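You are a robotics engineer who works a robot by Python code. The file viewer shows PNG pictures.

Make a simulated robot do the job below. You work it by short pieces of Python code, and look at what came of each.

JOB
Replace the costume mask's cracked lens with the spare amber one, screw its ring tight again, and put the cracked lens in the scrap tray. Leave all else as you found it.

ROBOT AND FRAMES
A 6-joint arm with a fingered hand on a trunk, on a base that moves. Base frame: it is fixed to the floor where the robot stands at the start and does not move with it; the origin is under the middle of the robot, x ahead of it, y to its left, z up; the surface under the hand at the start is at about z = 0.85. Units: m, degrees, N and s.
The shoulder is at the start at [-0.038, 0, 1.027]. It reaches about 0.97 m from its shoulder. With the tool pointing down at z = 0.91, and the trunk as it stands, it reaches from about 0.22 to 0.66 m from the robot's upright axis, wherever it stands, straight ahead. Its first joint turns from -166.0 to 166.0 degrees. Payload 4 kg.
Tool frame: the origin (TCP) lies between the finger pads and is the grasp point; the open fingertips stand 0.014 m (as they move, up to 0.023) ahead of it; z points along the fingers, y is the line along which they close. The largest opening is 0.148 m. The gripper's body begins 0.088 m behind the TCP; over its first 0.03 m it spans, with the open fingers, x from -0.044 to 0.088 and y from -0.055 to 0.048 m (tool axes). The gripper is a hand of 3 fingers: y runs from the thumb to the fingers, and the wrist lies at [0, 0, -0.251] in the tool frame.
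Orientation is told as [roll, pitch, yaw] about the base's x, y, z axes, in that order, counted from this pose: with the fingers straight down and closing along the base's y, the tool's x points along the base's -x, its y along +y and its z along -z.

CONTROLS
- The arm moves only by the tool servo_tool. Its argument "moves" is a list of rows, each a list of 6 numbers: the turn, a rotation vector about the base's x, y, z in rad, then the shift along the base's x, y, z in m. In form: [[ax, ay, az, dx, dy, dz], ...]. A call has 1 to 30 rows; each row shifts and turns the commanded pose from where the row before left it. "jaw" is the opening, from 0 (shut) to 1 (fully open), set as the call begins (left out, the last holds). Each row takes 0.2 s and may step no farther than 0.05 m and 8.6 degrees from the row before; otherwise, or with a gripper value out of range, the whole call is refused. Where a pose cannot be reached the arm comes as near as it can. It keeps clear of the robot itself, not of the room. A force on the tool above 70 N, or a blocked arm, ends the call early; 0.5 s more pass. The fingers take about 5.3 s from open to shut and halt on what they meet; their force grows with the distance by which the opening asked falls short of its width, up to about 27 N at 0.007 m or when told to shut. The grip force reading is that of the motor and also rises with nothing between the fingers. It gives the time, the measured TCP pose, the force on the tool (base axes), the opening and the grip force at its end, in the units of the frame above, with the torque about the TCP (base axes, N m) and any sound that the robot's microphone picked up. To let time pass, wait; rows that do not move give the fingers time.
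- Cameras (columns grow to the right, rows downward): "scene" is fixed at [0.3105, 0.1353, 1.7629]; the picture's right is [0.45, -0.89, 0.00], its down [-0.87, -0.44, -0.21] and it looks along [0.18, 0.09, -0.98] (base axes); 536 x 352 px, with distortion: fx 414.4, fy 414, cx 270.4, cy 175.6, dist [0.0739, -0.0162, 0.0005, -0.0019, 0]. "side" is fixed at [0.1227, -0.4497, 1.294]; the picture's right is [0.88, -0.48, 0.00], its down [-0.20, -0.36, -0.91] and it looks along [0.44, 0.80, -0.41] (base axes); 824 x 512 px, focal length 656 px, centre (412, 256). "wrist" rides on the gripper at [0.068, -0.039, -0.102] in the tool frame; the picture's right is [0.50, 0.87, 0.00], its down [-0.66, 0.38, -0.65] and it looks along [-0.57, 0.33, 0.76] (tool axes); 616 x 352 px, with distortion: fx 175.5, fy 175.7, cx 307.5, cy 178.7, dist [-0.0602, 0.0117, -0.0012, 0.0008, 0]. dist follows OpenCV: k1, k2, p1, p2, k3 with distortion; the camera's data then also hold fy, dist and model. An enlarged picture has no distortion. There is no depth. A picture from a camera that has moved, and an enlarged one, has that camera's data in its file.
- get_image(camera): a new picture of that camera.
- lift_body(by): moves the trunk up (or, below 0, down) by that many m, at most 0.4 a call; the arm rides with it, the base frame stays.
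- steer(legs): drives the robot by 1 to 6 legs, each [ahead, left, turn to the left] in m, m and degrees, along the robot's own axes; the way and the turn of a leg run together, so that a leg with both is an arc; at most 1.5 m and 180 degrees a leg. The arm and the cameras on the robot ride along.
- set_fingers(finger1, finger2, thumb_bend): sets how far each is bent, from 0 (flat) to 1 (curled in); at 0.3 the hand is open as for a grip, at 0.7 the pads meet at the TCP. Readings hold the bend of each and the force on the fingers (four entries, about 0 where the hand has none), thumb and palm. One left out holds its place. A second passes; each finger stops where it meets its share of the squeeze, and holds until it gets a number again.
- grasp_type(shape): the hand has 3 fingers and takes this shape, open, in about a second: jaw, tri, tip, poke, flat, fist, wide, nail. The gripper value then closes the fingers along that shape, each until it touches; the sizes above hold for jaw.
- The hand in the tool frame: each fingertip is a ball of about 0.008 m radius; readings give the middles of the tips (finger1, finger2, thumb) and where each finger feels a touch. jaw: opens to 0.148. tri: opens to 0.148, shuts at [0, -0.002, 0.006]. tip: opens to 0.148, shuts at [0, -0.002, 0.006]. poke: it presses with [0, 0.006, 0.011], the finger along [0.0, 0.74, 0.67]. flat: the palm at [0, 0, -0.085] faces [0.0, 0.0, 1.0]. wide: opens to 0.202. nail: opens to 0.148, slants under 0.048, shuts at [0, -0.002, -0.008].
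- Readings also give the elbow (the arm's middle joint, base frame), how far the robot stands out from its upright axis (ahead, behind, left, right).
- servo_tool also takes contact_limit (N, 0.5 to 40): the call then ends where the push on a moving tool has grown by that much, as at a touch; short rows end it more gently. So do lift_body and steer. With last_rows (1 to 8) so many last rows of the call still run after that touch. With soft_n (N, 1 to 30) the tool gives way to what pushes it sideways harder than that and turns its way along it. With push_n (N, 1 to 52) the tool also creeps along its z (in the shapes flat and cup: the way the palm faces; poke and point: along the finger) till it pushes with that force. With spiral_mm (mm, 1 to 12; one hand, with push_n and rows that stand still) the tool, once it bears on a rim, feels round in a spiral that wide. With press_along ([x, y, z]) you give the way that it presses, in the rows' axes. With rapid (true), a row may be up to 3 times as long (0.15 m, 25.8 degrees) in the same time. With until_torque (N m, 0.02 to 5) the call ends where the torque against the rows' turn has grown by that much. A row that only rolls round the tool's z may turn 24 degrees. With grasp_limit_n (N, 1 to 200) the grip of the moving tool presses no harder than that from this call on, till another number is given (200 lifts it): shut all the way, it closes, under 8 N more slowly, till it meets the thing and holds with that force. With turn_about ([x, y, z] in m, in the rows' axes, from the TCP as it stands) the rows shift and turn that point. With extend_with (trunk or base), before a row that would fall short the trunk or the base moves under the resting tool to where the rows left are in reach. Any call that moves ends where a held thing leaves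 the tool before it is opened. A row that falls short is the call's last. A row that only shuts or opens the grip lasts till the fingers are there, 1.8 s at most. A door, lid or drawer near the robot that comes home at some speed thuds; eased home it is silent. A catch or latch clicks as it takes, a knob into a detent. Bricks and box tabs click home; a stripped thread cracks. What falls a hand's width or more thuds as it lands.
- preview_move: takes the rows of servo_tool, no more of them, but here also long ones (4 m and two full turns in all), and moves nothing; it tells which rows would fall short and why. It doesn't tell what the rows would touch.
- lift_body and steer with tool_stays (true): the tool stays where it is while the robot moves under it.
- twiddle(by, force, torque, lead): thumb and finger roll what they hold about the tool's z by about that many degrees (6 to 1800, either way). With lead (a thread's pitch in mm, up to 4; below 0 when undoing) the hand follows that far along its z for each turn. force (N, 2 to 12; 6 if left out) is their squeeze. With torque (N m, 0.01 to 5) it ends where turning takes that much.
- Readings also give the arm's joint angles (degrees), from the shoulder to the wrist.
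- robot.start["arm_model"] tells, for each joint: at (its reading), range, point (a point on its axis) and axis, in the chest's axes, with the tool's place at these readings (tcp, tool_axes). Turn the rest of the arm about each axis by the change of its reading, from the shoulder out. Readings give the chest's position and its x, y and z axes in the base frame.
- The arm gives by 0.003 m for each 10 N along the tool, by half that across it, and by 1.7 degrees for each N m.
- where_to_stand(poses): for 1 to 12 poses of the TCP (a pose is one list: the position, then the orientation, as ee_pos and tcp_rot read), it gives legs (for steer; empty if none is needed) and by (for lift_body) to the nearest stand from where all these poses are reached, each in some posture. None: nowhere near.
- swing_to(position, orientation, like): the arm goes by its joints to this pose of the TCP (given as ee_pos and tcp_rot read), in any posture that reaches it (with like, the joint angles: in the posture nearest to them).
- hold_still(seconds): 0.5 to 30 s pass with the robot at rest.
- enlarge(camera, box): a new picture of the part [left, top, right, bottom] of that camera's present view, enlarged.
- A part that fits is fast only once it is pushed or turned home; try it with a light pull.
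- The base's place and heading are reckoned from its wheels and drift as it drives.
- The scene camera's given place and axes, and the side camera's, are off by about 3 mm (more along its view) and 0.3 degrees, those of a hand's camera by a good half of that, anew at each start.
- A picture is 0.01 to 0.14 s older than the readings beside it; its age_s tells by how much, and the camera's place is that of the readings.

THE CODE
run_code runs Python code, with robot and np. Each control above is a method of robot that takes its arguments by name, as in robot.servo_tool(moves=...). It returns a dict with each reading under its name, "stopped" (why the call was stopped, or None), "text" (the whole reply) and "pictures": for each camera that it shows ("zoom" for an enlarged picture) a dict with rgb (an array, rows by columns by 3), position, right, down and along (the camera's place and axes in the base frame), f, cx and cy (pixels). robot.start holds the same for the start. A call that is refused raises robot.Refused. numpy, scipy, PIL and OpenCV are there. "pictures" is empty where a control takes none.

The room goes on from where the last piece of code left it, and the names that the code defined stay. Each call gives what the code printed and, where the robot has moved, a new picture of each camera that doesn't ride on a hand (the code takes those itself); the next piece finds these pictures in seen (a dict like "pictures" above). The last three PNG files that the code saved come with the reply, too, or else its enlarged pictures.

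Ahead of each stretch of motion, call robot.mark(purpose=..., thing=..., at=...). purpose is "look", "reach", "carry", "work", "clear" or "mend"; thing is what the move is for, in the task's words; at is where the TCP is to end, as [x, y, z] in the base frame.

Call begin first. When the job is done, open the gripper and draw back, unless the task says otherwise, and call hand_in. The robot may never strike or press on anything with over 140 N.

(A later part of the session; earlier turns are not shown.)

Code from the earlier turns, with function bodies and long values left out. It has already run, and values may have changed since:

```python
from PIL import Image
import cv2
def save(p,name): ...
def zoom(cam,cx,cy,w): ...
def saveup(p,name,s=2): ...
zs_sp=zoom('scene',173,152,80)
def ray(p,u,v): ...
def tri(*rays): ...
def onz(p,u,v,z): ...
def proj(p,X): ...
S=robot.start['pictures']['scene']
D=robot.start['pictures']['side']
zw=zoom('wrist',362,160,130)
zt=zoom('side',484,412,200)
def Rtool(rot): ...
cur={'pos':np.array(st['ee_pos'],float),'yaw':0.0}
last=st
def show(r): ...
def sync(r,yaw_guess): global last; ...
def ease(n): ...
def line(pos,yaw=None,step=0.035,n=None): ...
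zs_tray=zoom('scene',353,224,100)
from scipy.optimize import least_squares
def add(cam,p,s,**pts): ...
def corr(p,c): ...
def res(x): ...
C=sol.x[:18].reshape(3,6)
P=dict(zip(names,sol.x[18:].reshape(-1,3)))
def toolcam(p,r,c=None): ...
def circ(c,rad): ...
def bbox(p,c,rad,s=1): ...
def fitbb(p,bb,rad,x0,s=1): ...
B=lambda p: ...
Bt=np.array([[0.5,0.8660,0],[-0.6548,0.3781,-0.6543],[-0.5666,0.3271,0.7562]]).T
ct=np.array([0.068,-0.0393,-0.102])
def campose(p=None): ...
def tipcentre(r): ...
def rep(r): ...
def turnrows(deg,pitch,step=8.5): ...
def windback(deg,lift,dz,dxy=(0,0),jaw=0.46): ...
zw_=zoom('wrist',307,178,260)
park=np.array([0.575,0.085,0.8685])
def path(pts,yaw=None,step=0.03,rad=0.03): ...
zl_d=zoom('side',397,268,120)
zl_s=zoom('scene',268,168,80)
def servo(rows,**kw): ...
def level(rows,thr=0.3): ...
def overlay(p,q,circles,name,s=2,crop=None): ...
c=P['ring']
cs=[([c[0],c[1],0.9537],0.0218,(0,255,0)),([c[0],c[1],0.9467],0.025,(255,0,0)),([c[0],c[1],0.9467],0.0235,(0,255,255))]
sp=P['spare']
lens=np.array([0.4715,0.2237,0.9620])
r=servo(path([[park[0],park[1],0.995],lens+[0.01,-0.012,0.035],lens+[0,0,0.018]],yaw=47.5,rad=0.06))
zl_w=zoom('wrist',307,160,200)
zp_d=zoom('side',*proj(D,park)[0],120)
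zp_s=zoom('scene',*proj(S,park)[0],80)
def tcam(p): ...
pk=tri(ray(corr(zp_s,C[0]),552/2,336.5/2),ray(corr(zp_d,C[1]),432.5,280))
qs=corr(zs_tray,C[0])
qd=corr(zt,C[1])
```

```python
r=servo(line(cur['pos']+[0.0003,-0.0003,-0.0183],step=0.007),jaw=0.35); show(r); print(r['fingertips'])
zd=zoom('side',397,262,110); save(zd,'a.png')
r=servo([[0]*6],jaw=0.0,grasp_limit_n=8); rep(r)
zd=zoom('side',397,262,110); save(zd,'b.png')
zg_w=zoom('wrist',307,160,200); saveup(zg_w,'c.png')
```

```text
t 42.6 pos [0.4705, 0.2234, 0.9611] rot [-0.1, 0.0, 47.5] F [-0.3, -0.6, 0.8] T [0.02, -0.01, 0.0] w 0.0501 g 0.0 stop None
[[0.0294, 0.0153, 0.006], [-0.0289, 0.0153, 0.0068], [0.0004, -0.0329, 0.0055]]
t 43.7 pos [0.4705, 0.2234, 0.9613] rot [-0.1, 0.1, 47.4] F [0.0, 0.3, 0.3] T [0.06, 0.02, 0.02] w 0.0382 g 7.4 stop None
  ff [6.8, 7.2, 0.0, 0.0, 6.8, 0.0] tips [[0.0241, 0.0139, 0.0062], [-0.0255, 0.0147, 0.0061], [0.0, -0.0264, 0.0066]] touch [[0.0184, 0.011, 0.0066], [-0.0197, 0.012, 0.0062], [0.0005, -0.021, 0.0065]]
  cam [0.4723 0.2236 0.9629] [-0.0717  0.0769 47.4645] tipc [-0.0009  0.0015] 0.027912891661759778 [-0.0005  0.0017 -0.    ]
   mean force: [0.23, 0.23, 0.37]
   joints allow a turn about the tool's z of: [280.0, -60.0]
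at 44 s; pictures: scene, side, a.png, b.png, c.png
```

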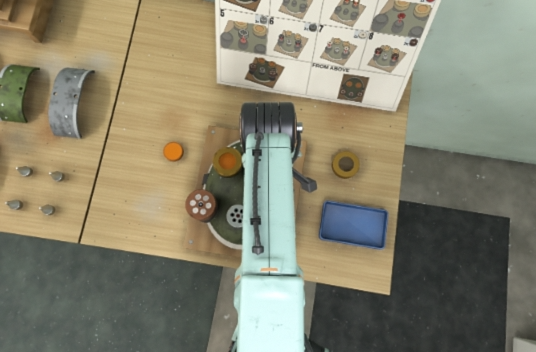

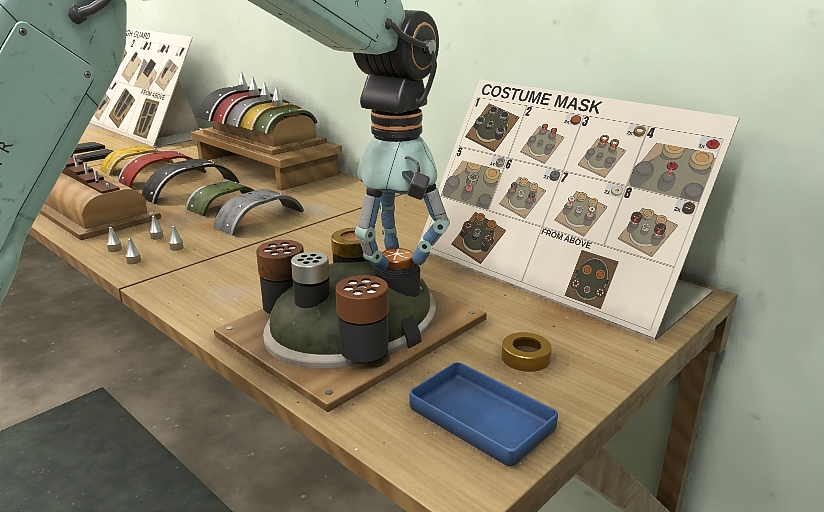

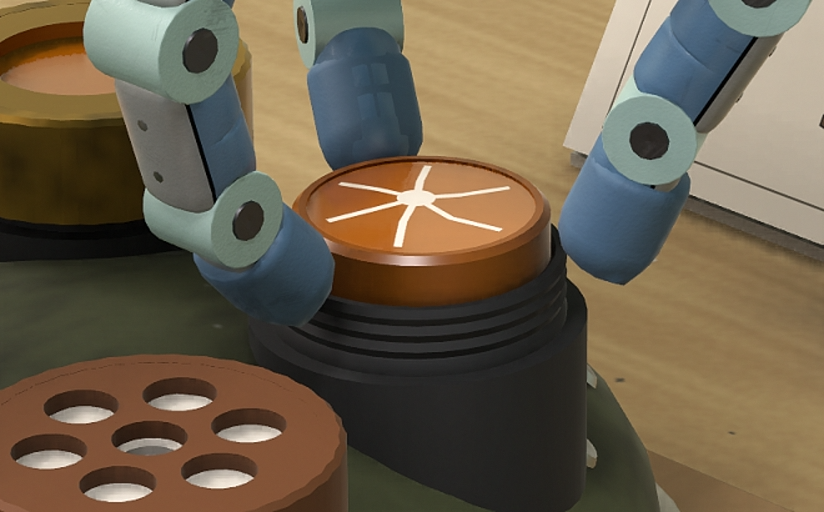

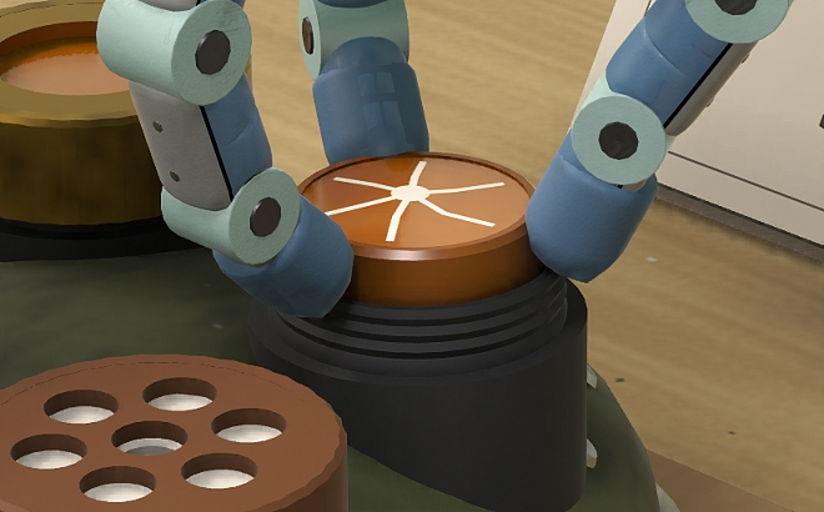

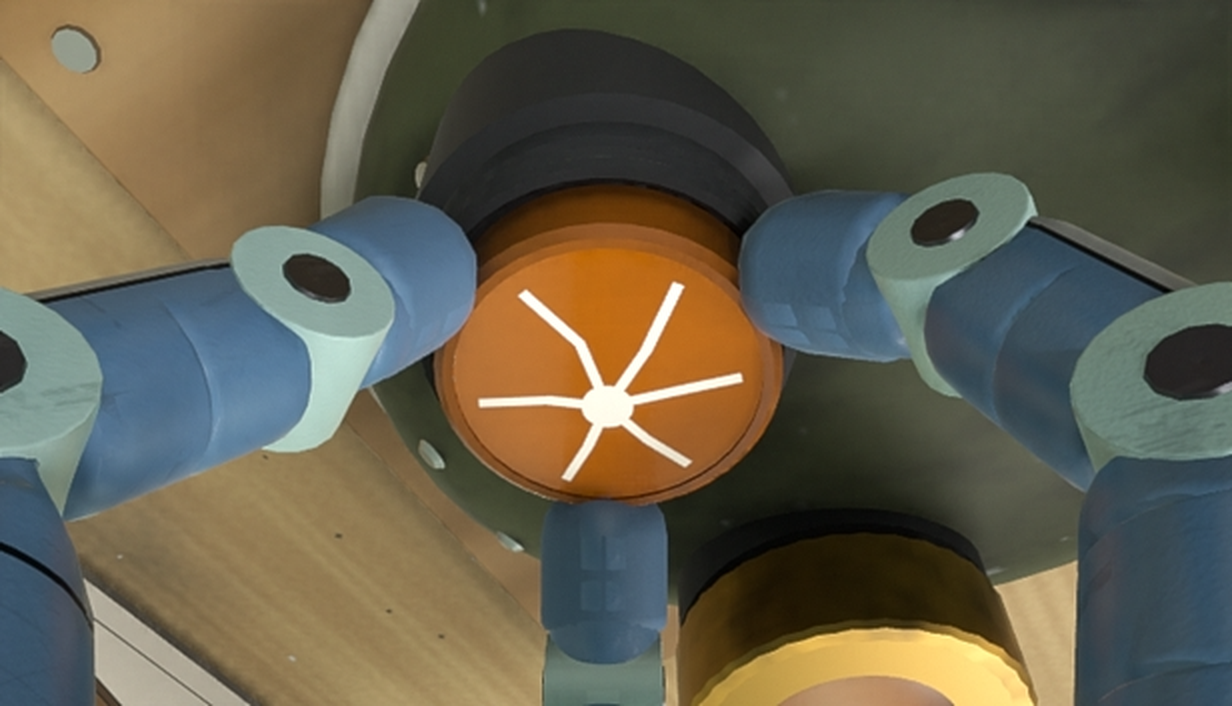

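```python
lens_grip=(np.array(last['ee_pos']),cur['pos'].copy())
print('held lens',fitbb(tcam(zg_w),[434,784,224,503],.022,[0,0,0.0],2))
drop=np.array([0.4604+0.0105*np.cos(np.radians(17.5))-0.0007,0.0116+0.0105*np.sin(np.radians(17.5))+0.001,0.870])
robot.mark(purpose='carry',thing="the cracked lens, to the scrap tray",at=drop.tolist())
rows=path([cur['pos']+[0,0,0.045],[drop[0],drop[1],0.995],drop+[0,0,0.010]],rad=0.035,step=0.028)
r=servo(rows); rep(r)
zd=zoom('side',484,400,180); save(zd,'a.png')
z_=zoom('wrist',307,160,330); saveup(z_,'b.png')
```

```text
held lens (array([-0.0006,  0.0006,  0.008 ]), array([ 1.7239, -1.7261, -1.9063,  2.3633]))
t 47.4 pos [0.4711, 0.0156, 0.8811] rot [0.2, 0.3, 47.4] F [0.3, 0.8, 0.0] T [-0.03, -0.02, -0.03] w 0.0379 g 7.4 stop None
  ff [7.1, 7.3, 0.1, 0.0, 6.8, 0.0] tips [[0.0241, 0.0139, 0.0062], [-0.0235, 0.0143, 0.0063], [0.0, -0.0264, 0.0066]] touch [[0.0192, 0.0121, 0.0059], [-0.0192, 0.012, 0.0068], [-0.0002, -0.0208, 0.0058]]
  cam [0.4713 0.0163 0.882 ] [ 0.1432  0.4442 47.404 ] tipc [0.0002 0.0008] 0.027243947134059084 [-0.0007  0.0004  0.    ]
   joints allow a turn about the tool's z of: [300.0, -30.0]
at 47 s; pictures: scene, side, a.png, b.png
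```

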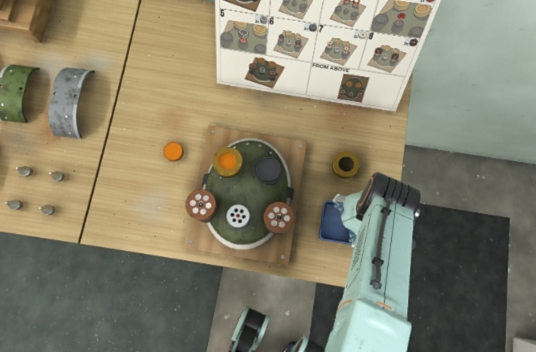

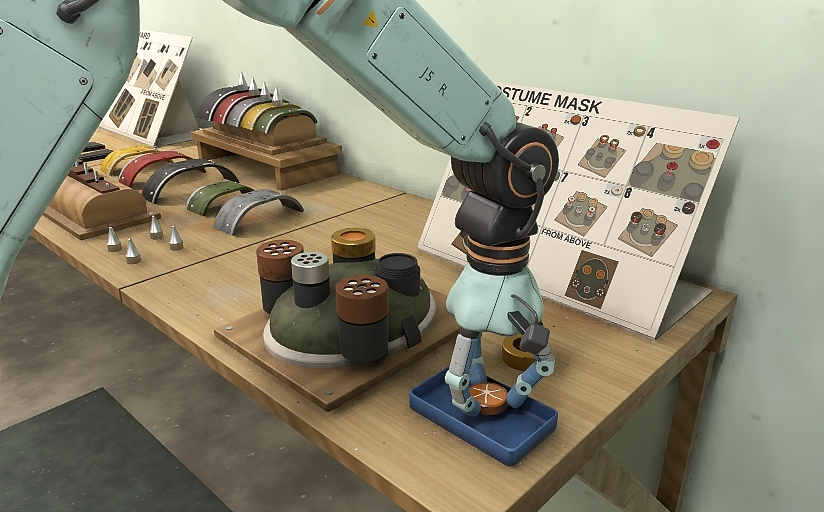

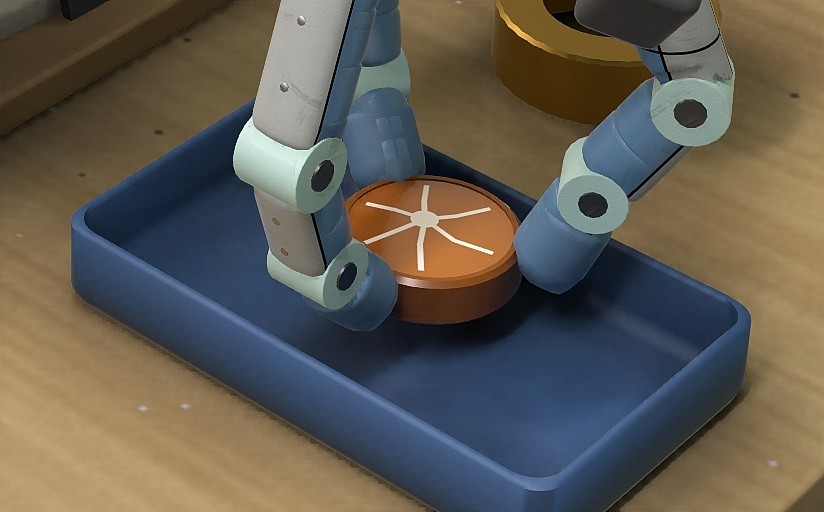

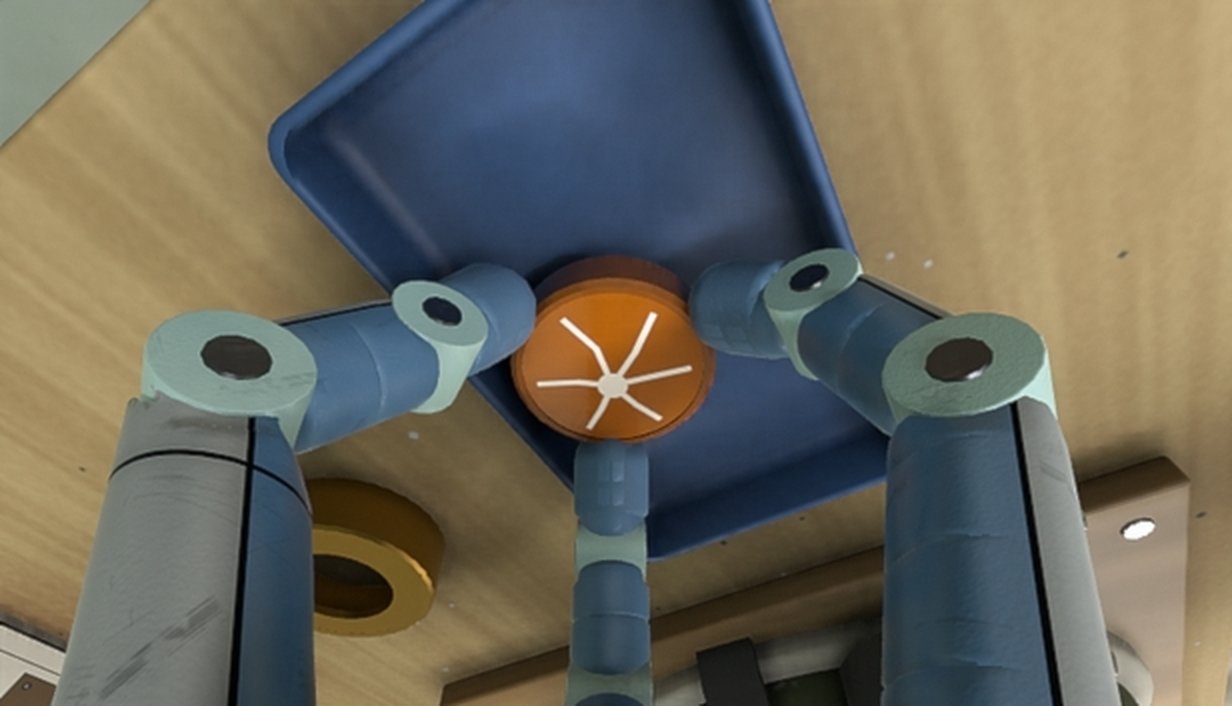

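```python
r=servo(line(cur['pos']+[-0.001,0,-0.015],step=0.002),contact_limit=2.0); rep(r)
zd=zoom('side',484,400,180); save(zd,'a.png')
zn_d=zoom('side',397,268,120); zn_s=zoom('scene',268,168,80)
cs=[([c[0],c[1],0.9467],0.0235,(0,255,255)),([c[0],c[1],0.9437],0.0235,(255,0,0))]
overlay(zn_d,corr(zn_d,C[1]),cs,'b.png',3,(250,100,590,340)); overlay(zn_s,corr(zn_s,C[0]),cs[:1],'c.png',3,(165,85,380,300))
```

```text
t 49.5 pos [0.4695, 0.0152, 0.8701] rot [0.2, 0.2, 47.4] F [-0.5, 1.2, 0.7] T [0.04, 0.03, 0.0] w 0.0379 g 7.9 stop stopped in row 8: the force on the tool changed by as much as was asked; the commanded pose now lies on the row's line, as far along as the tool got
  ff [7.4, 7.5, 0.0, 0.1, 7.1, 0.0] tips [[0.0243, 0.0125, 0.0063], [-0.0235, 0.0143, 0.0063], [0.0, -0.0264, 0.0066]] touch [[0.019, 0.0121, 0.0057], [-0.0196, 0.0124, 0.0061], [0.0006, -0.0206, 0.006]]
  cam [0.4711 0.0138 0.8714] [ 0.1269  0.4069 47.3678] tipc [-0.0001  0.0007] 0.02708909568124567 [-0.0005  0.0005  0.    ]
   joints allow a turn about the tool's z of: [300.0, -30.0]
   stopped in row 8: the force on the tool changed by as much as was asked; the commanded pose now lies on the row's line, as far along as the tool got
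at 50 s; pictures: scene, side, a.png, b.png, c.png
```

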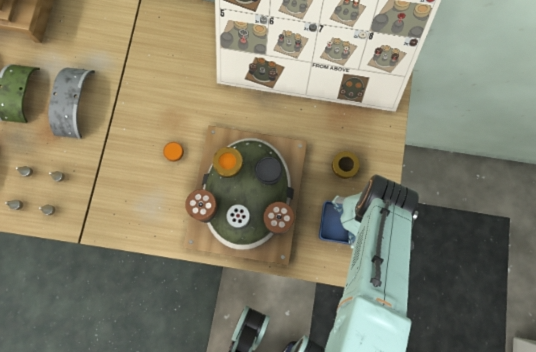

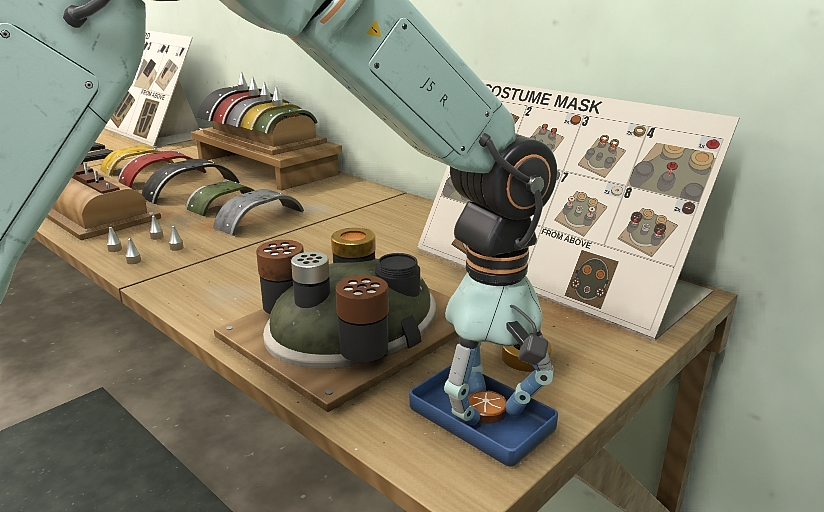

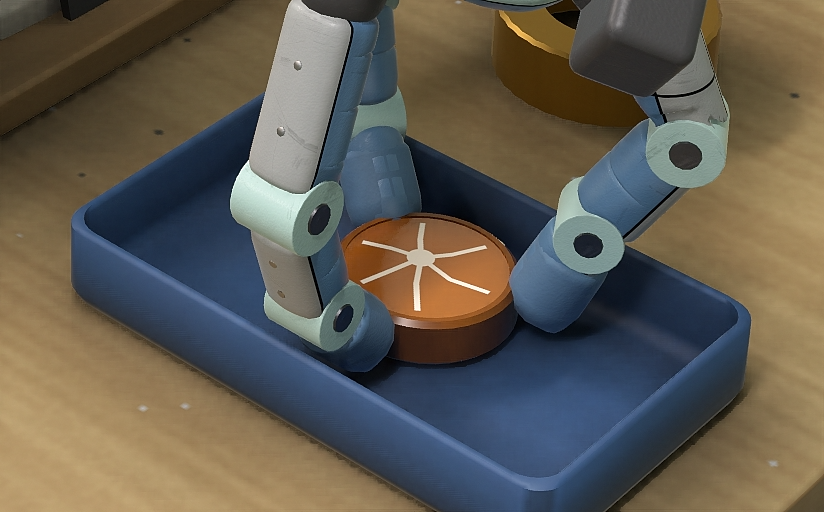

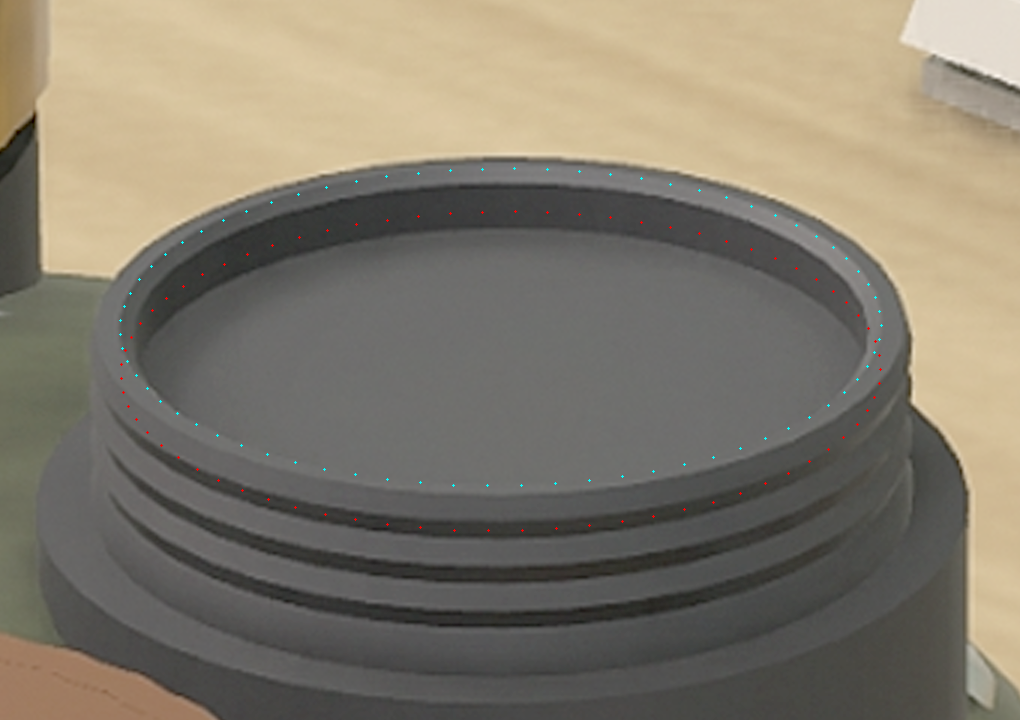

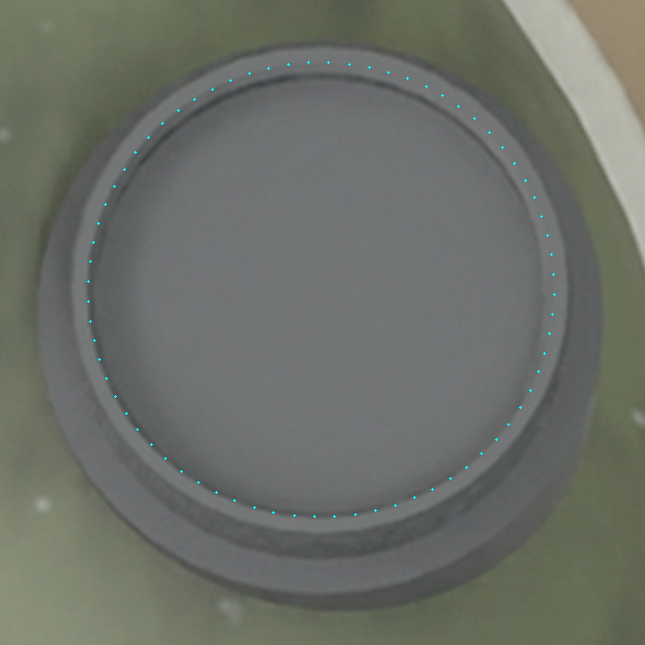

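```python
robot.mark(purpose='clear',thing="the cracked lens",at=(cur['pos']+[0,0,0.03]).tolist())
r=servo([[0]*6],jaw=0.33); show(r)
spare=np.array([0.4280,0.4435,0.8675])
robot.mark(purpose='reach',thing="the spare amber lens",at=spare.tolist())
rows=path([[*cur['pos'][:2],1.01],[spare[0],spare[1],1.01],spare+[0,0,0.022]],yaw=-10,rad=0.06,step=0.04)
pv=robot.preview_move(moves=rows.tolist())['text']; print(pv)
assert pv.startswith('every row')
r=servo(rows); rep(r)
zs_w=zoom('wrist',307,160,200); saveup(zs_w,'a.png')
zd=zoom('side',484,400,180); save(zd,'b.png')
```

```text
t 50.5 pos [0.4695, 0.0152, 0.8699] rot [0.2, 0.3, 47.4] F [0.1, -0.1, -0.1] T [-0.02, 0.02, 0.02] w 0.048 g 0.0 stop None
every row is in reach
fingertips at the last pose, as now bent (base frame): [[0.403, 0.465, 0.884], [0.458, 0.456, 0.884], [0.422, 0.413, 0.883]]
t 54.9 pos [0.4283, 0.4455, 0.8909] rot [0.4, 0.4, -9.8] F [1.2, 0.7, 0.6] T [-0.01, 0.01, 0.0] w 0.048 g 0.1 stop None
  ff [0.0, 0.0, 0.0, 0.0, 0.1, 0.0] tips [[0.0282, 0.0162, 0.0047], [-0.0275, 0.0163, 0.0063], [-0.0001, -0.0315, 0.0059]] touch None
  cam [0.4286 0.4439 0.8909] [ 0.2221  0.3501 -9.7741] tipc [0.0003 0.0005] 0.031997653017324656 [-0.0002  0.0005  0.    ]
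   joints allow a turn about the tool's z of: [200.0, -140.0]
at 55 s; pictures: scene, side, a.png, b.png
```

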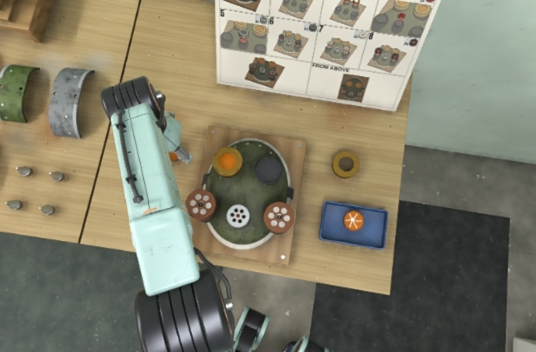

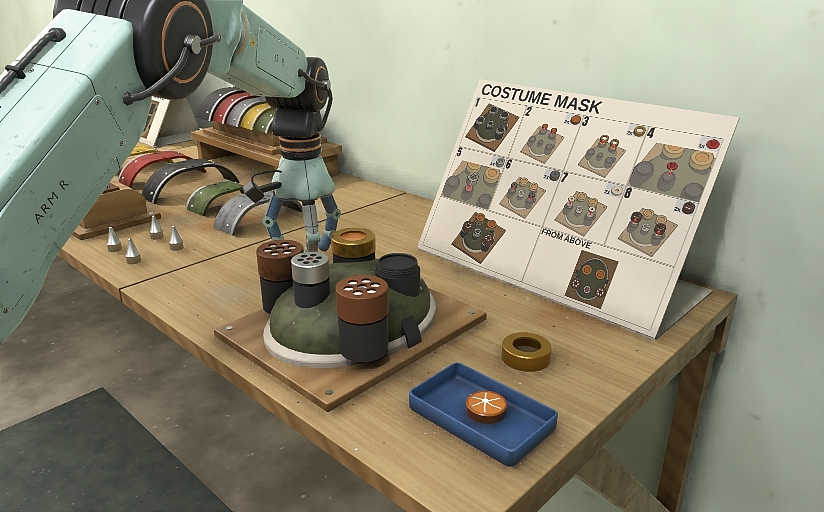

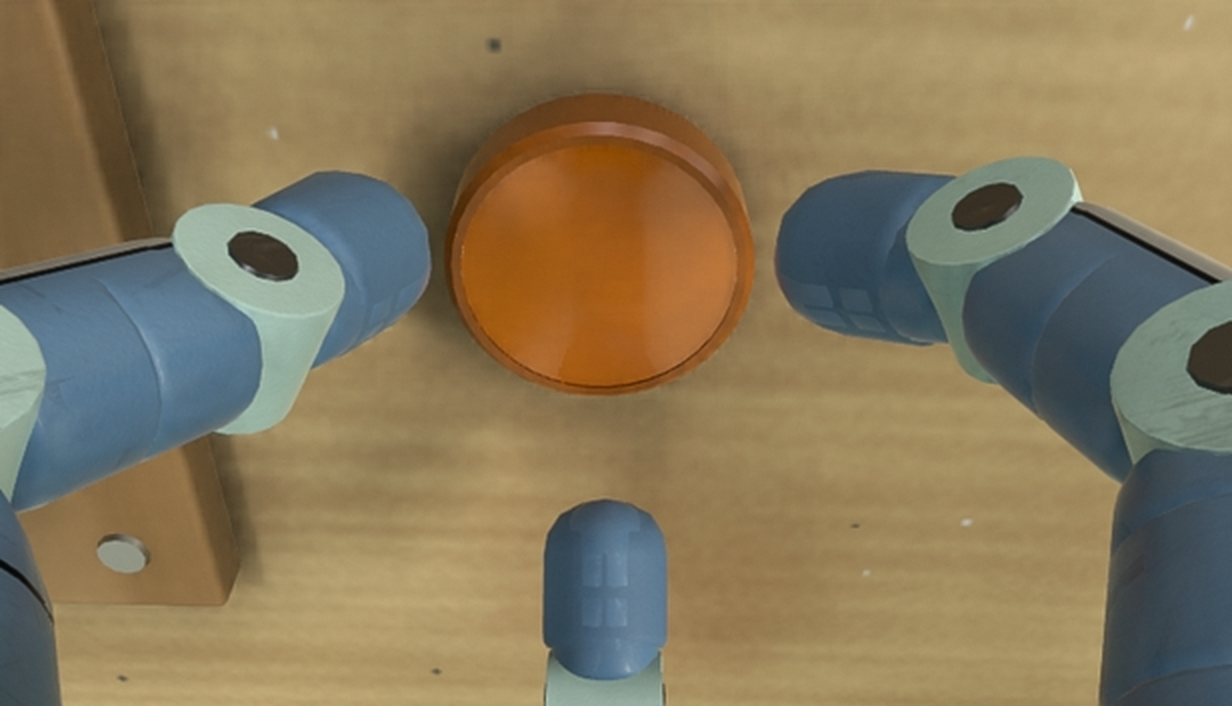

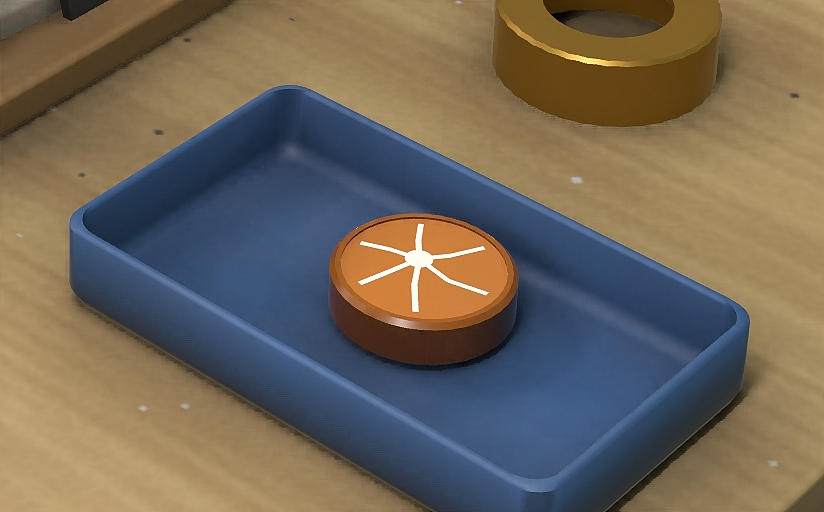

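```python
x,e=fitbb(tcam(zs_w),[446,755,121,396],.022,[0,0,0.02],2); print(x,e)
print(Rtool(last['tcp_rot'])@(x-[0.0006,-0.0014,0]), cur)
```

```text
[ 0.0008 -0.0017  0.0307] [-0.4994  0.5004  0.5163 -0.6258]
[-0.0004 -0.     -0.0307] {'pos': array([0.428 , 0.4435, 0.8895]), 'yaw': np.float64(-10.000000000000007)}
at 55 s; pictures: none, as the robot has not moved
```

```python
r=servo(level(line(cur['pos']+[-0.0004,0,-0.0235],step=0.008)),jaw=0.37); show(r)
r=servo([[0]*6],jaw=0.0,grasp_limit_n=8); rep(r)
zg2_w=zoom('wrist',307,160,200); saveup(zg2_w,'c.png')
```

```text
t 56.0 pos [0.4278, 0.4461, 0.8663] rot [-0.2, 0.1, -9.8] F [0.4, 0.0, -0.3] T [0.03, -0.01, -0.02] w 0.0539 g 0.1 stop None
t 57.4 pos [0.4277, 0.4462, 0.8665] rot [-0.2, 0.1, -9.8] F [0.6, 0.5, -0.5] T [-0.01, 0.0, 0.04] w 0.0395 g 7.8 stop None
  ff [7.1, 7.7, 0.1, 0.1, 7.2, 0.0] tips [[0.0227, 0.0131, 0.0069], [-0.0237, 0.0141, 0.0064], [0.0, -0.0264, 0.0052]] touch [[0.0177, 0.0097, 0.0053], [-0.0187, 0.0101, 0.0062], [-0.0006, -0.0216, 0.0058]]
  cam [0.4278 0.4444 0.8681] [-0.1608 -0.0169 -9.7971] tipc [-0.0008  0.0003] 0.026735983027208404 [ 0.0008  0.0002 -0.    ]
   mean force: [0.27, -0.1, 0.21]
   joints allow a turn about the tool's z of: [200.0, -140.0]
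at 57 s; pictures: scene, side, c.png
```

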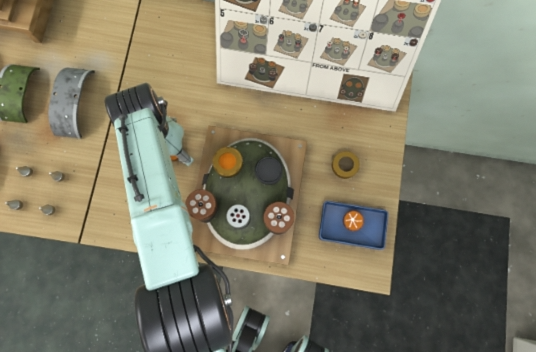

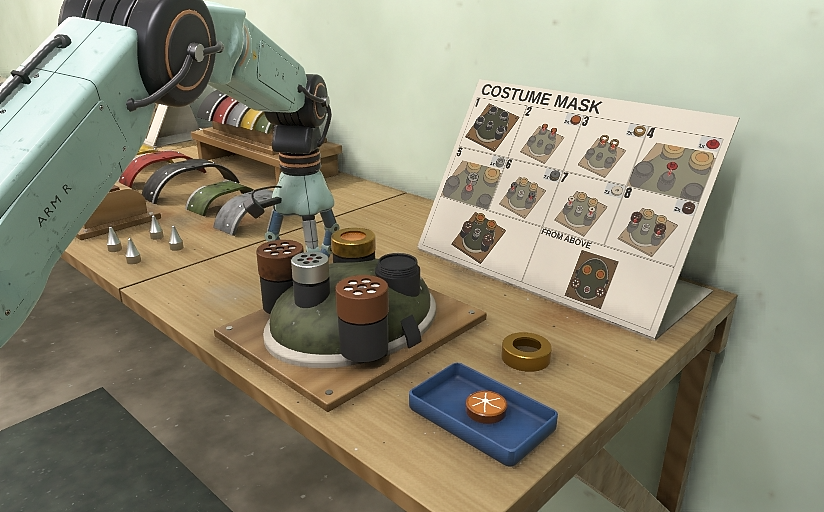

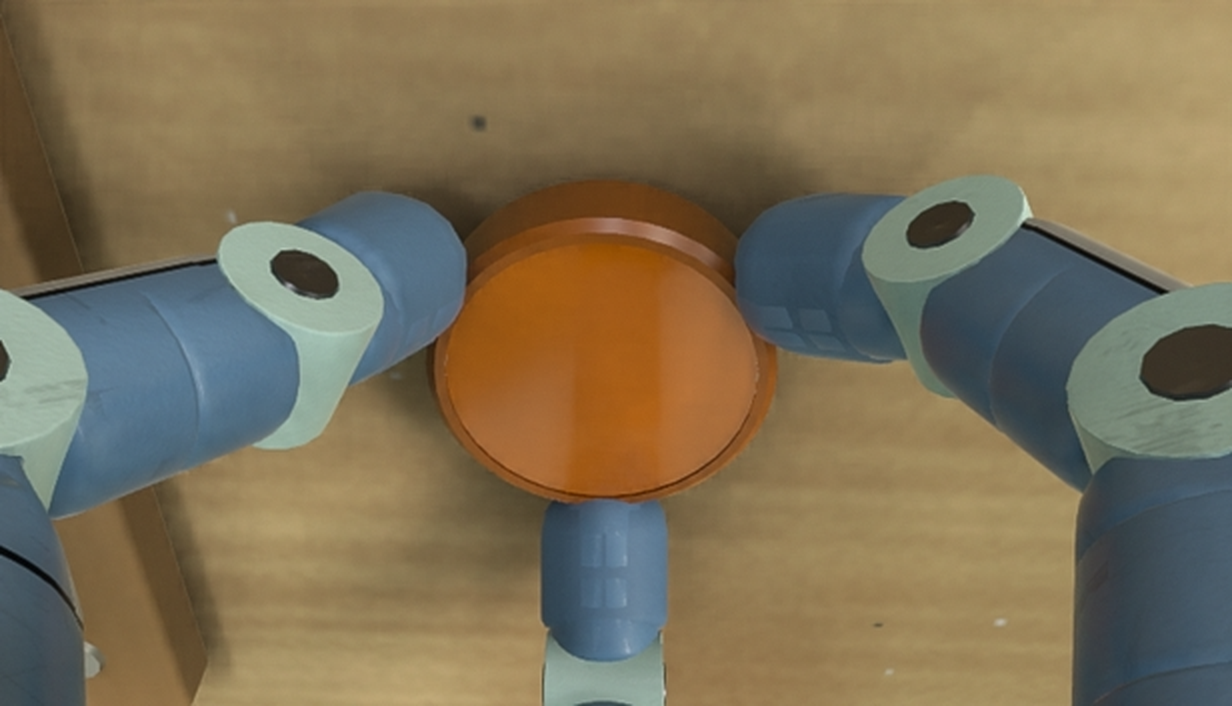

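```python
seat=np.array([0.4712,0.2228,0.9605])
robot.mark(purpose='carry',thing="the spare amber lens, into the mask's eye",at=seat.tolist())
rows=path([[*cur['pos'][:2],1.008],[seat[0],seat[1],1.008],seat+[0,0,0.010]],yaw=47.5,rad=0.05,step=0.028)
r=servo(rows); rep(r)
zh_d=zoom('side',397,262,110); save(zh_d,'a.png')
zh_w=zoom('wrist',307,160,200)
def gam(p,name,s=2,g=0.6):
    im=cv2.resize(p['rgb'],None,fx=s,fy=s,interpolation=cv2.INTER_CUBIC); Image.fromarray((255*(im/255.)**g).astype(np.uint8)).save(name)
gam(zh_w,'b.png')
```

```text
t 61.2 pos [0.4707, 0.2236, 0.9704] rot [-0.4, -0.2, 47.7] F [-0.9, 0.6, -0.1] T [0.01, 0.01, 0.0] w 0.039 g 7.9 stop None
  ff [7.1, 7.3, 0.1, 0.1, 8.1, 0.0] tips [[0.0227, 0.0131, 0.0069], [-0.0239, 0.0133, 0.0062], [0.0002, -0.0285, 0.006]] touch [[0.0192, 0.01, 0.0064], [-0.0191, 0.01, 0.006], [-0.0011, -0.0212, 0.0052]]
  cam [0.4709 0.2226 0.9715] [-0.3733 -0.1909 47.6881] tipc [-0.0007 -0.0011] 0.02736430415437952 [ 0.0013 -0.0003  0.    ]
   joints allow a turn about the tool's z of: [280.0, -60.0]
at 61 s; pictures: scene, side, a.png, b.png
```

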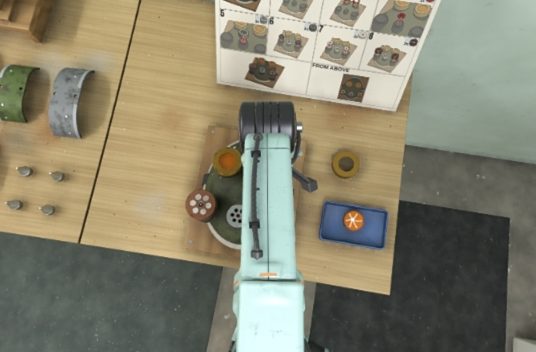

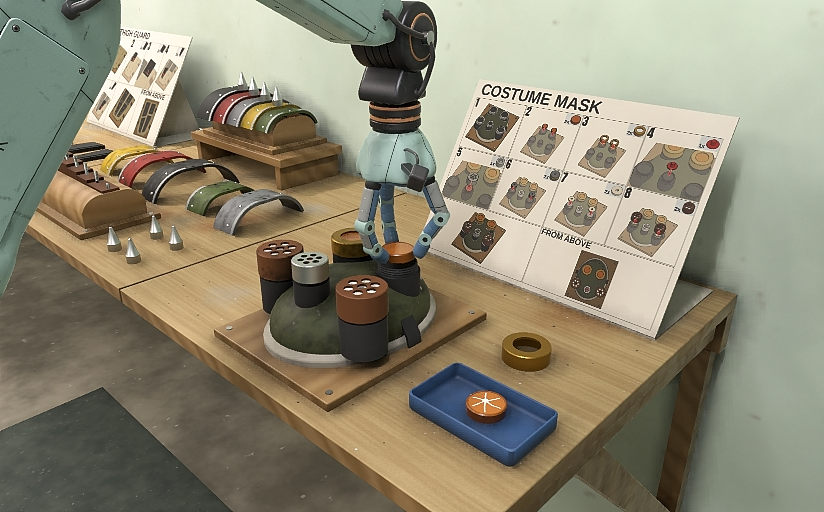

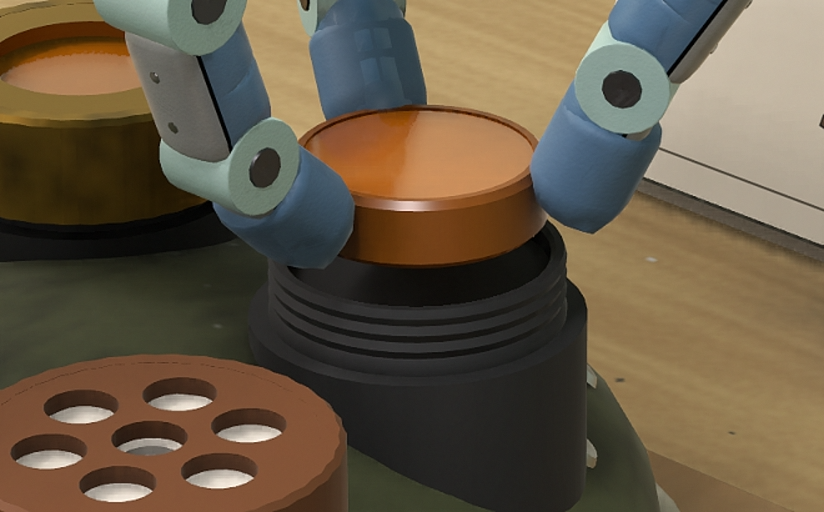

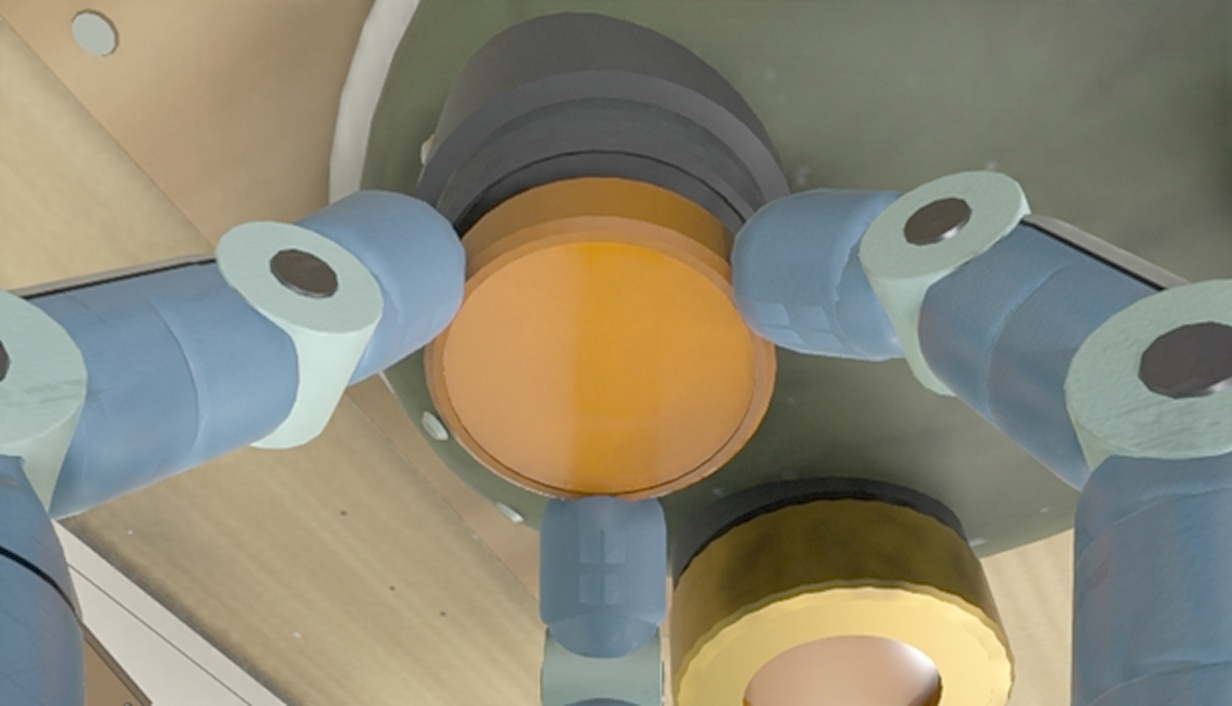

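```python
def arcres(q,c_,rad,pts,s):
    uv=proj(q,circ(c_,rad))*s; out=[]
    cen=uv.mean(0)
    for p_ in pts:
        i=np.argmin(np.linalg.norm(uv-p_,axis=1)); t=uv[(i+1)%719]-uv[(i-1)%719]; n=np.array([t[1],-t[0]]); n/=np.linalg.norm(n)
        if n@(uv[i]-cen)<0: n=-n
        out.append(n@(np.array(p_)-uv[i]))
    return np.array(out)
q=tcam(zh_w); L,e=fitbb(q,[425,776,216,500],.022,[0,0,0.0],2); print(L,e)
R=Rtool([-0.38,-0.2,47.7]); qd=corr(zh_d,C[1])
print(bbox(qd,[c[0],c[1],0.9537],.022))
def f(d):
    neck_t=L+R.T@(-np.array([d[0],d[1],d[2]+0.007]))
    a=arcres(q,neck_t,.0235,[(600,151),(520,171),(680,170),(733,209)],2)
    b=bbox(qd,np.array([c[0],c[1],0.9537])+d,.022)-bbox(qd,[c[0],c[1],0.9537],.022)
    return np.r_[a,b[2]+52,b[3]+55,(b[0]+b[1])/2+1]
so=least_squares(f,[0,0,0.01],x_scale=.001); print(so.x,so.fun)
overlay(zh_d,qd,[(np.array([c[0],c[1],0.9537])+so.x,.022,(0,255,0)),(np.array([c[0],c[1],0.9547])+so.x,.0195,(0,0,255)),(np.array([c[0],c[1],0.9435])+so.x,.022,(0,255,0))],'a.png',4,(260,80,590,320))
```

```text
[-0.0002 -0.0008  0.0077] [ 0.9927 -0.9958 -1.0934  1.3576]
[287.0726 546.9723 158.7875 265.3432]
[-0.0008 -0.0018  0.0107] [ 1.1276 -1.8259  0.1403  0.1408 -0.5557  0.6497  1.3022]
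at 61 s; pictures: a.png
```

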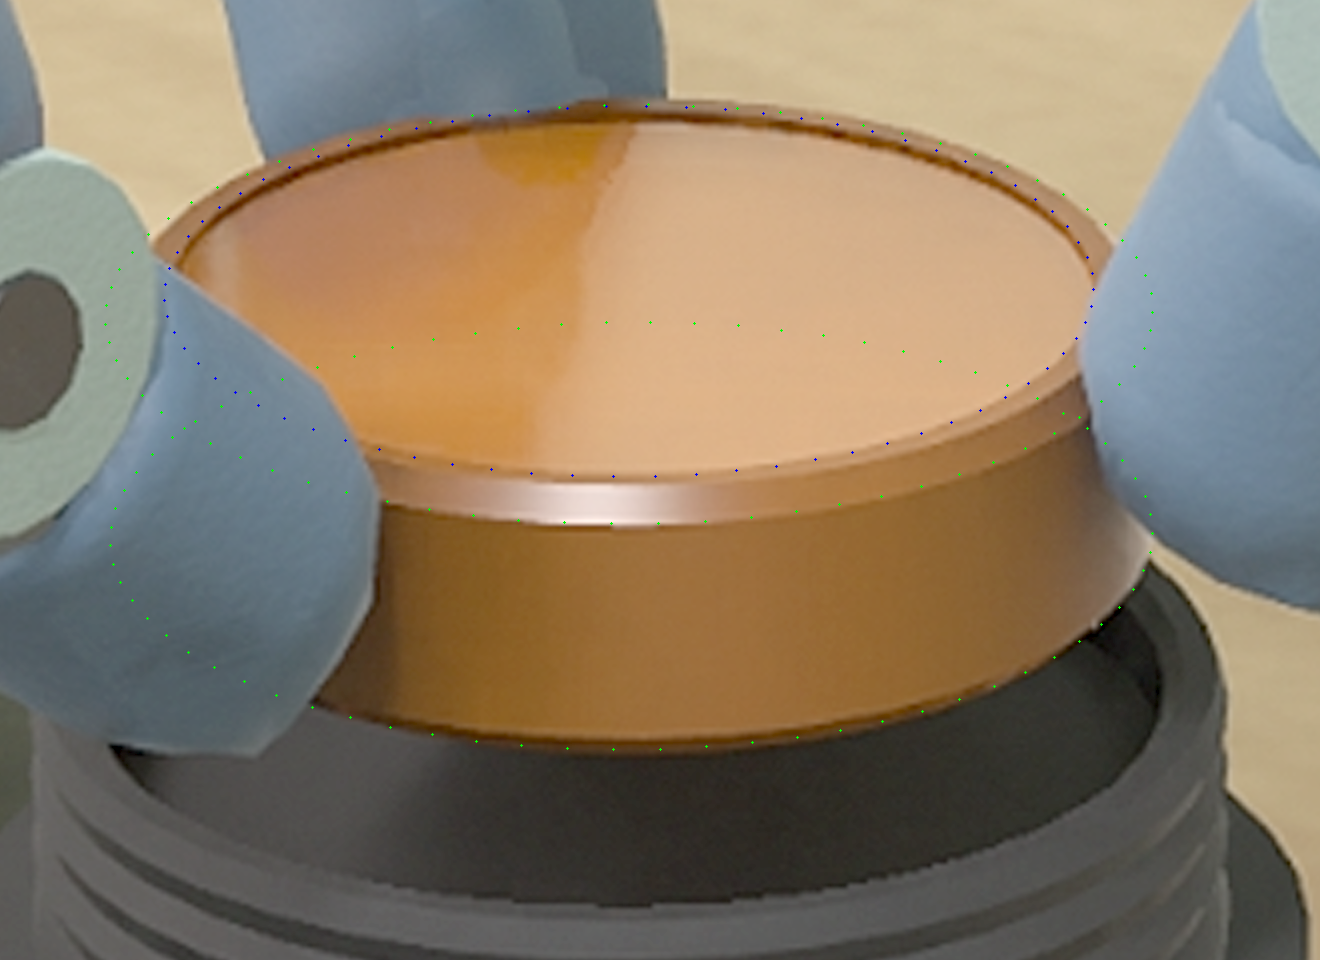

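```python
q0=tcam(zl_w); L0,e=fitbb(q0,[438,759,141,417],.022,[0,0,0.02],2)
overlay(zl_w,q0,[(L0,.022,(0,255,0)),(L0+[0,0,0.007],.0235,(0,255,255)),(L0+[0,0,0.0175],.0285,(255,0,0))],'a.png',6,(195,0,405,150))
N=L+R.T@(-np.array([so.x[0],so.x[1],so.x[2]+0.007]))
overlay(zh_w,q,[(L,.022,(0,255,0)),(L+[0,0,0.0102],.022,(0,255,0)),(N,.0235,(0,255,255)),(N+[0,0,0.0105],.0285,(255,0,0))],'b.png',6,(195,0,405,150))
```

```text
at 61 s; pictures: a.png, b.png
```

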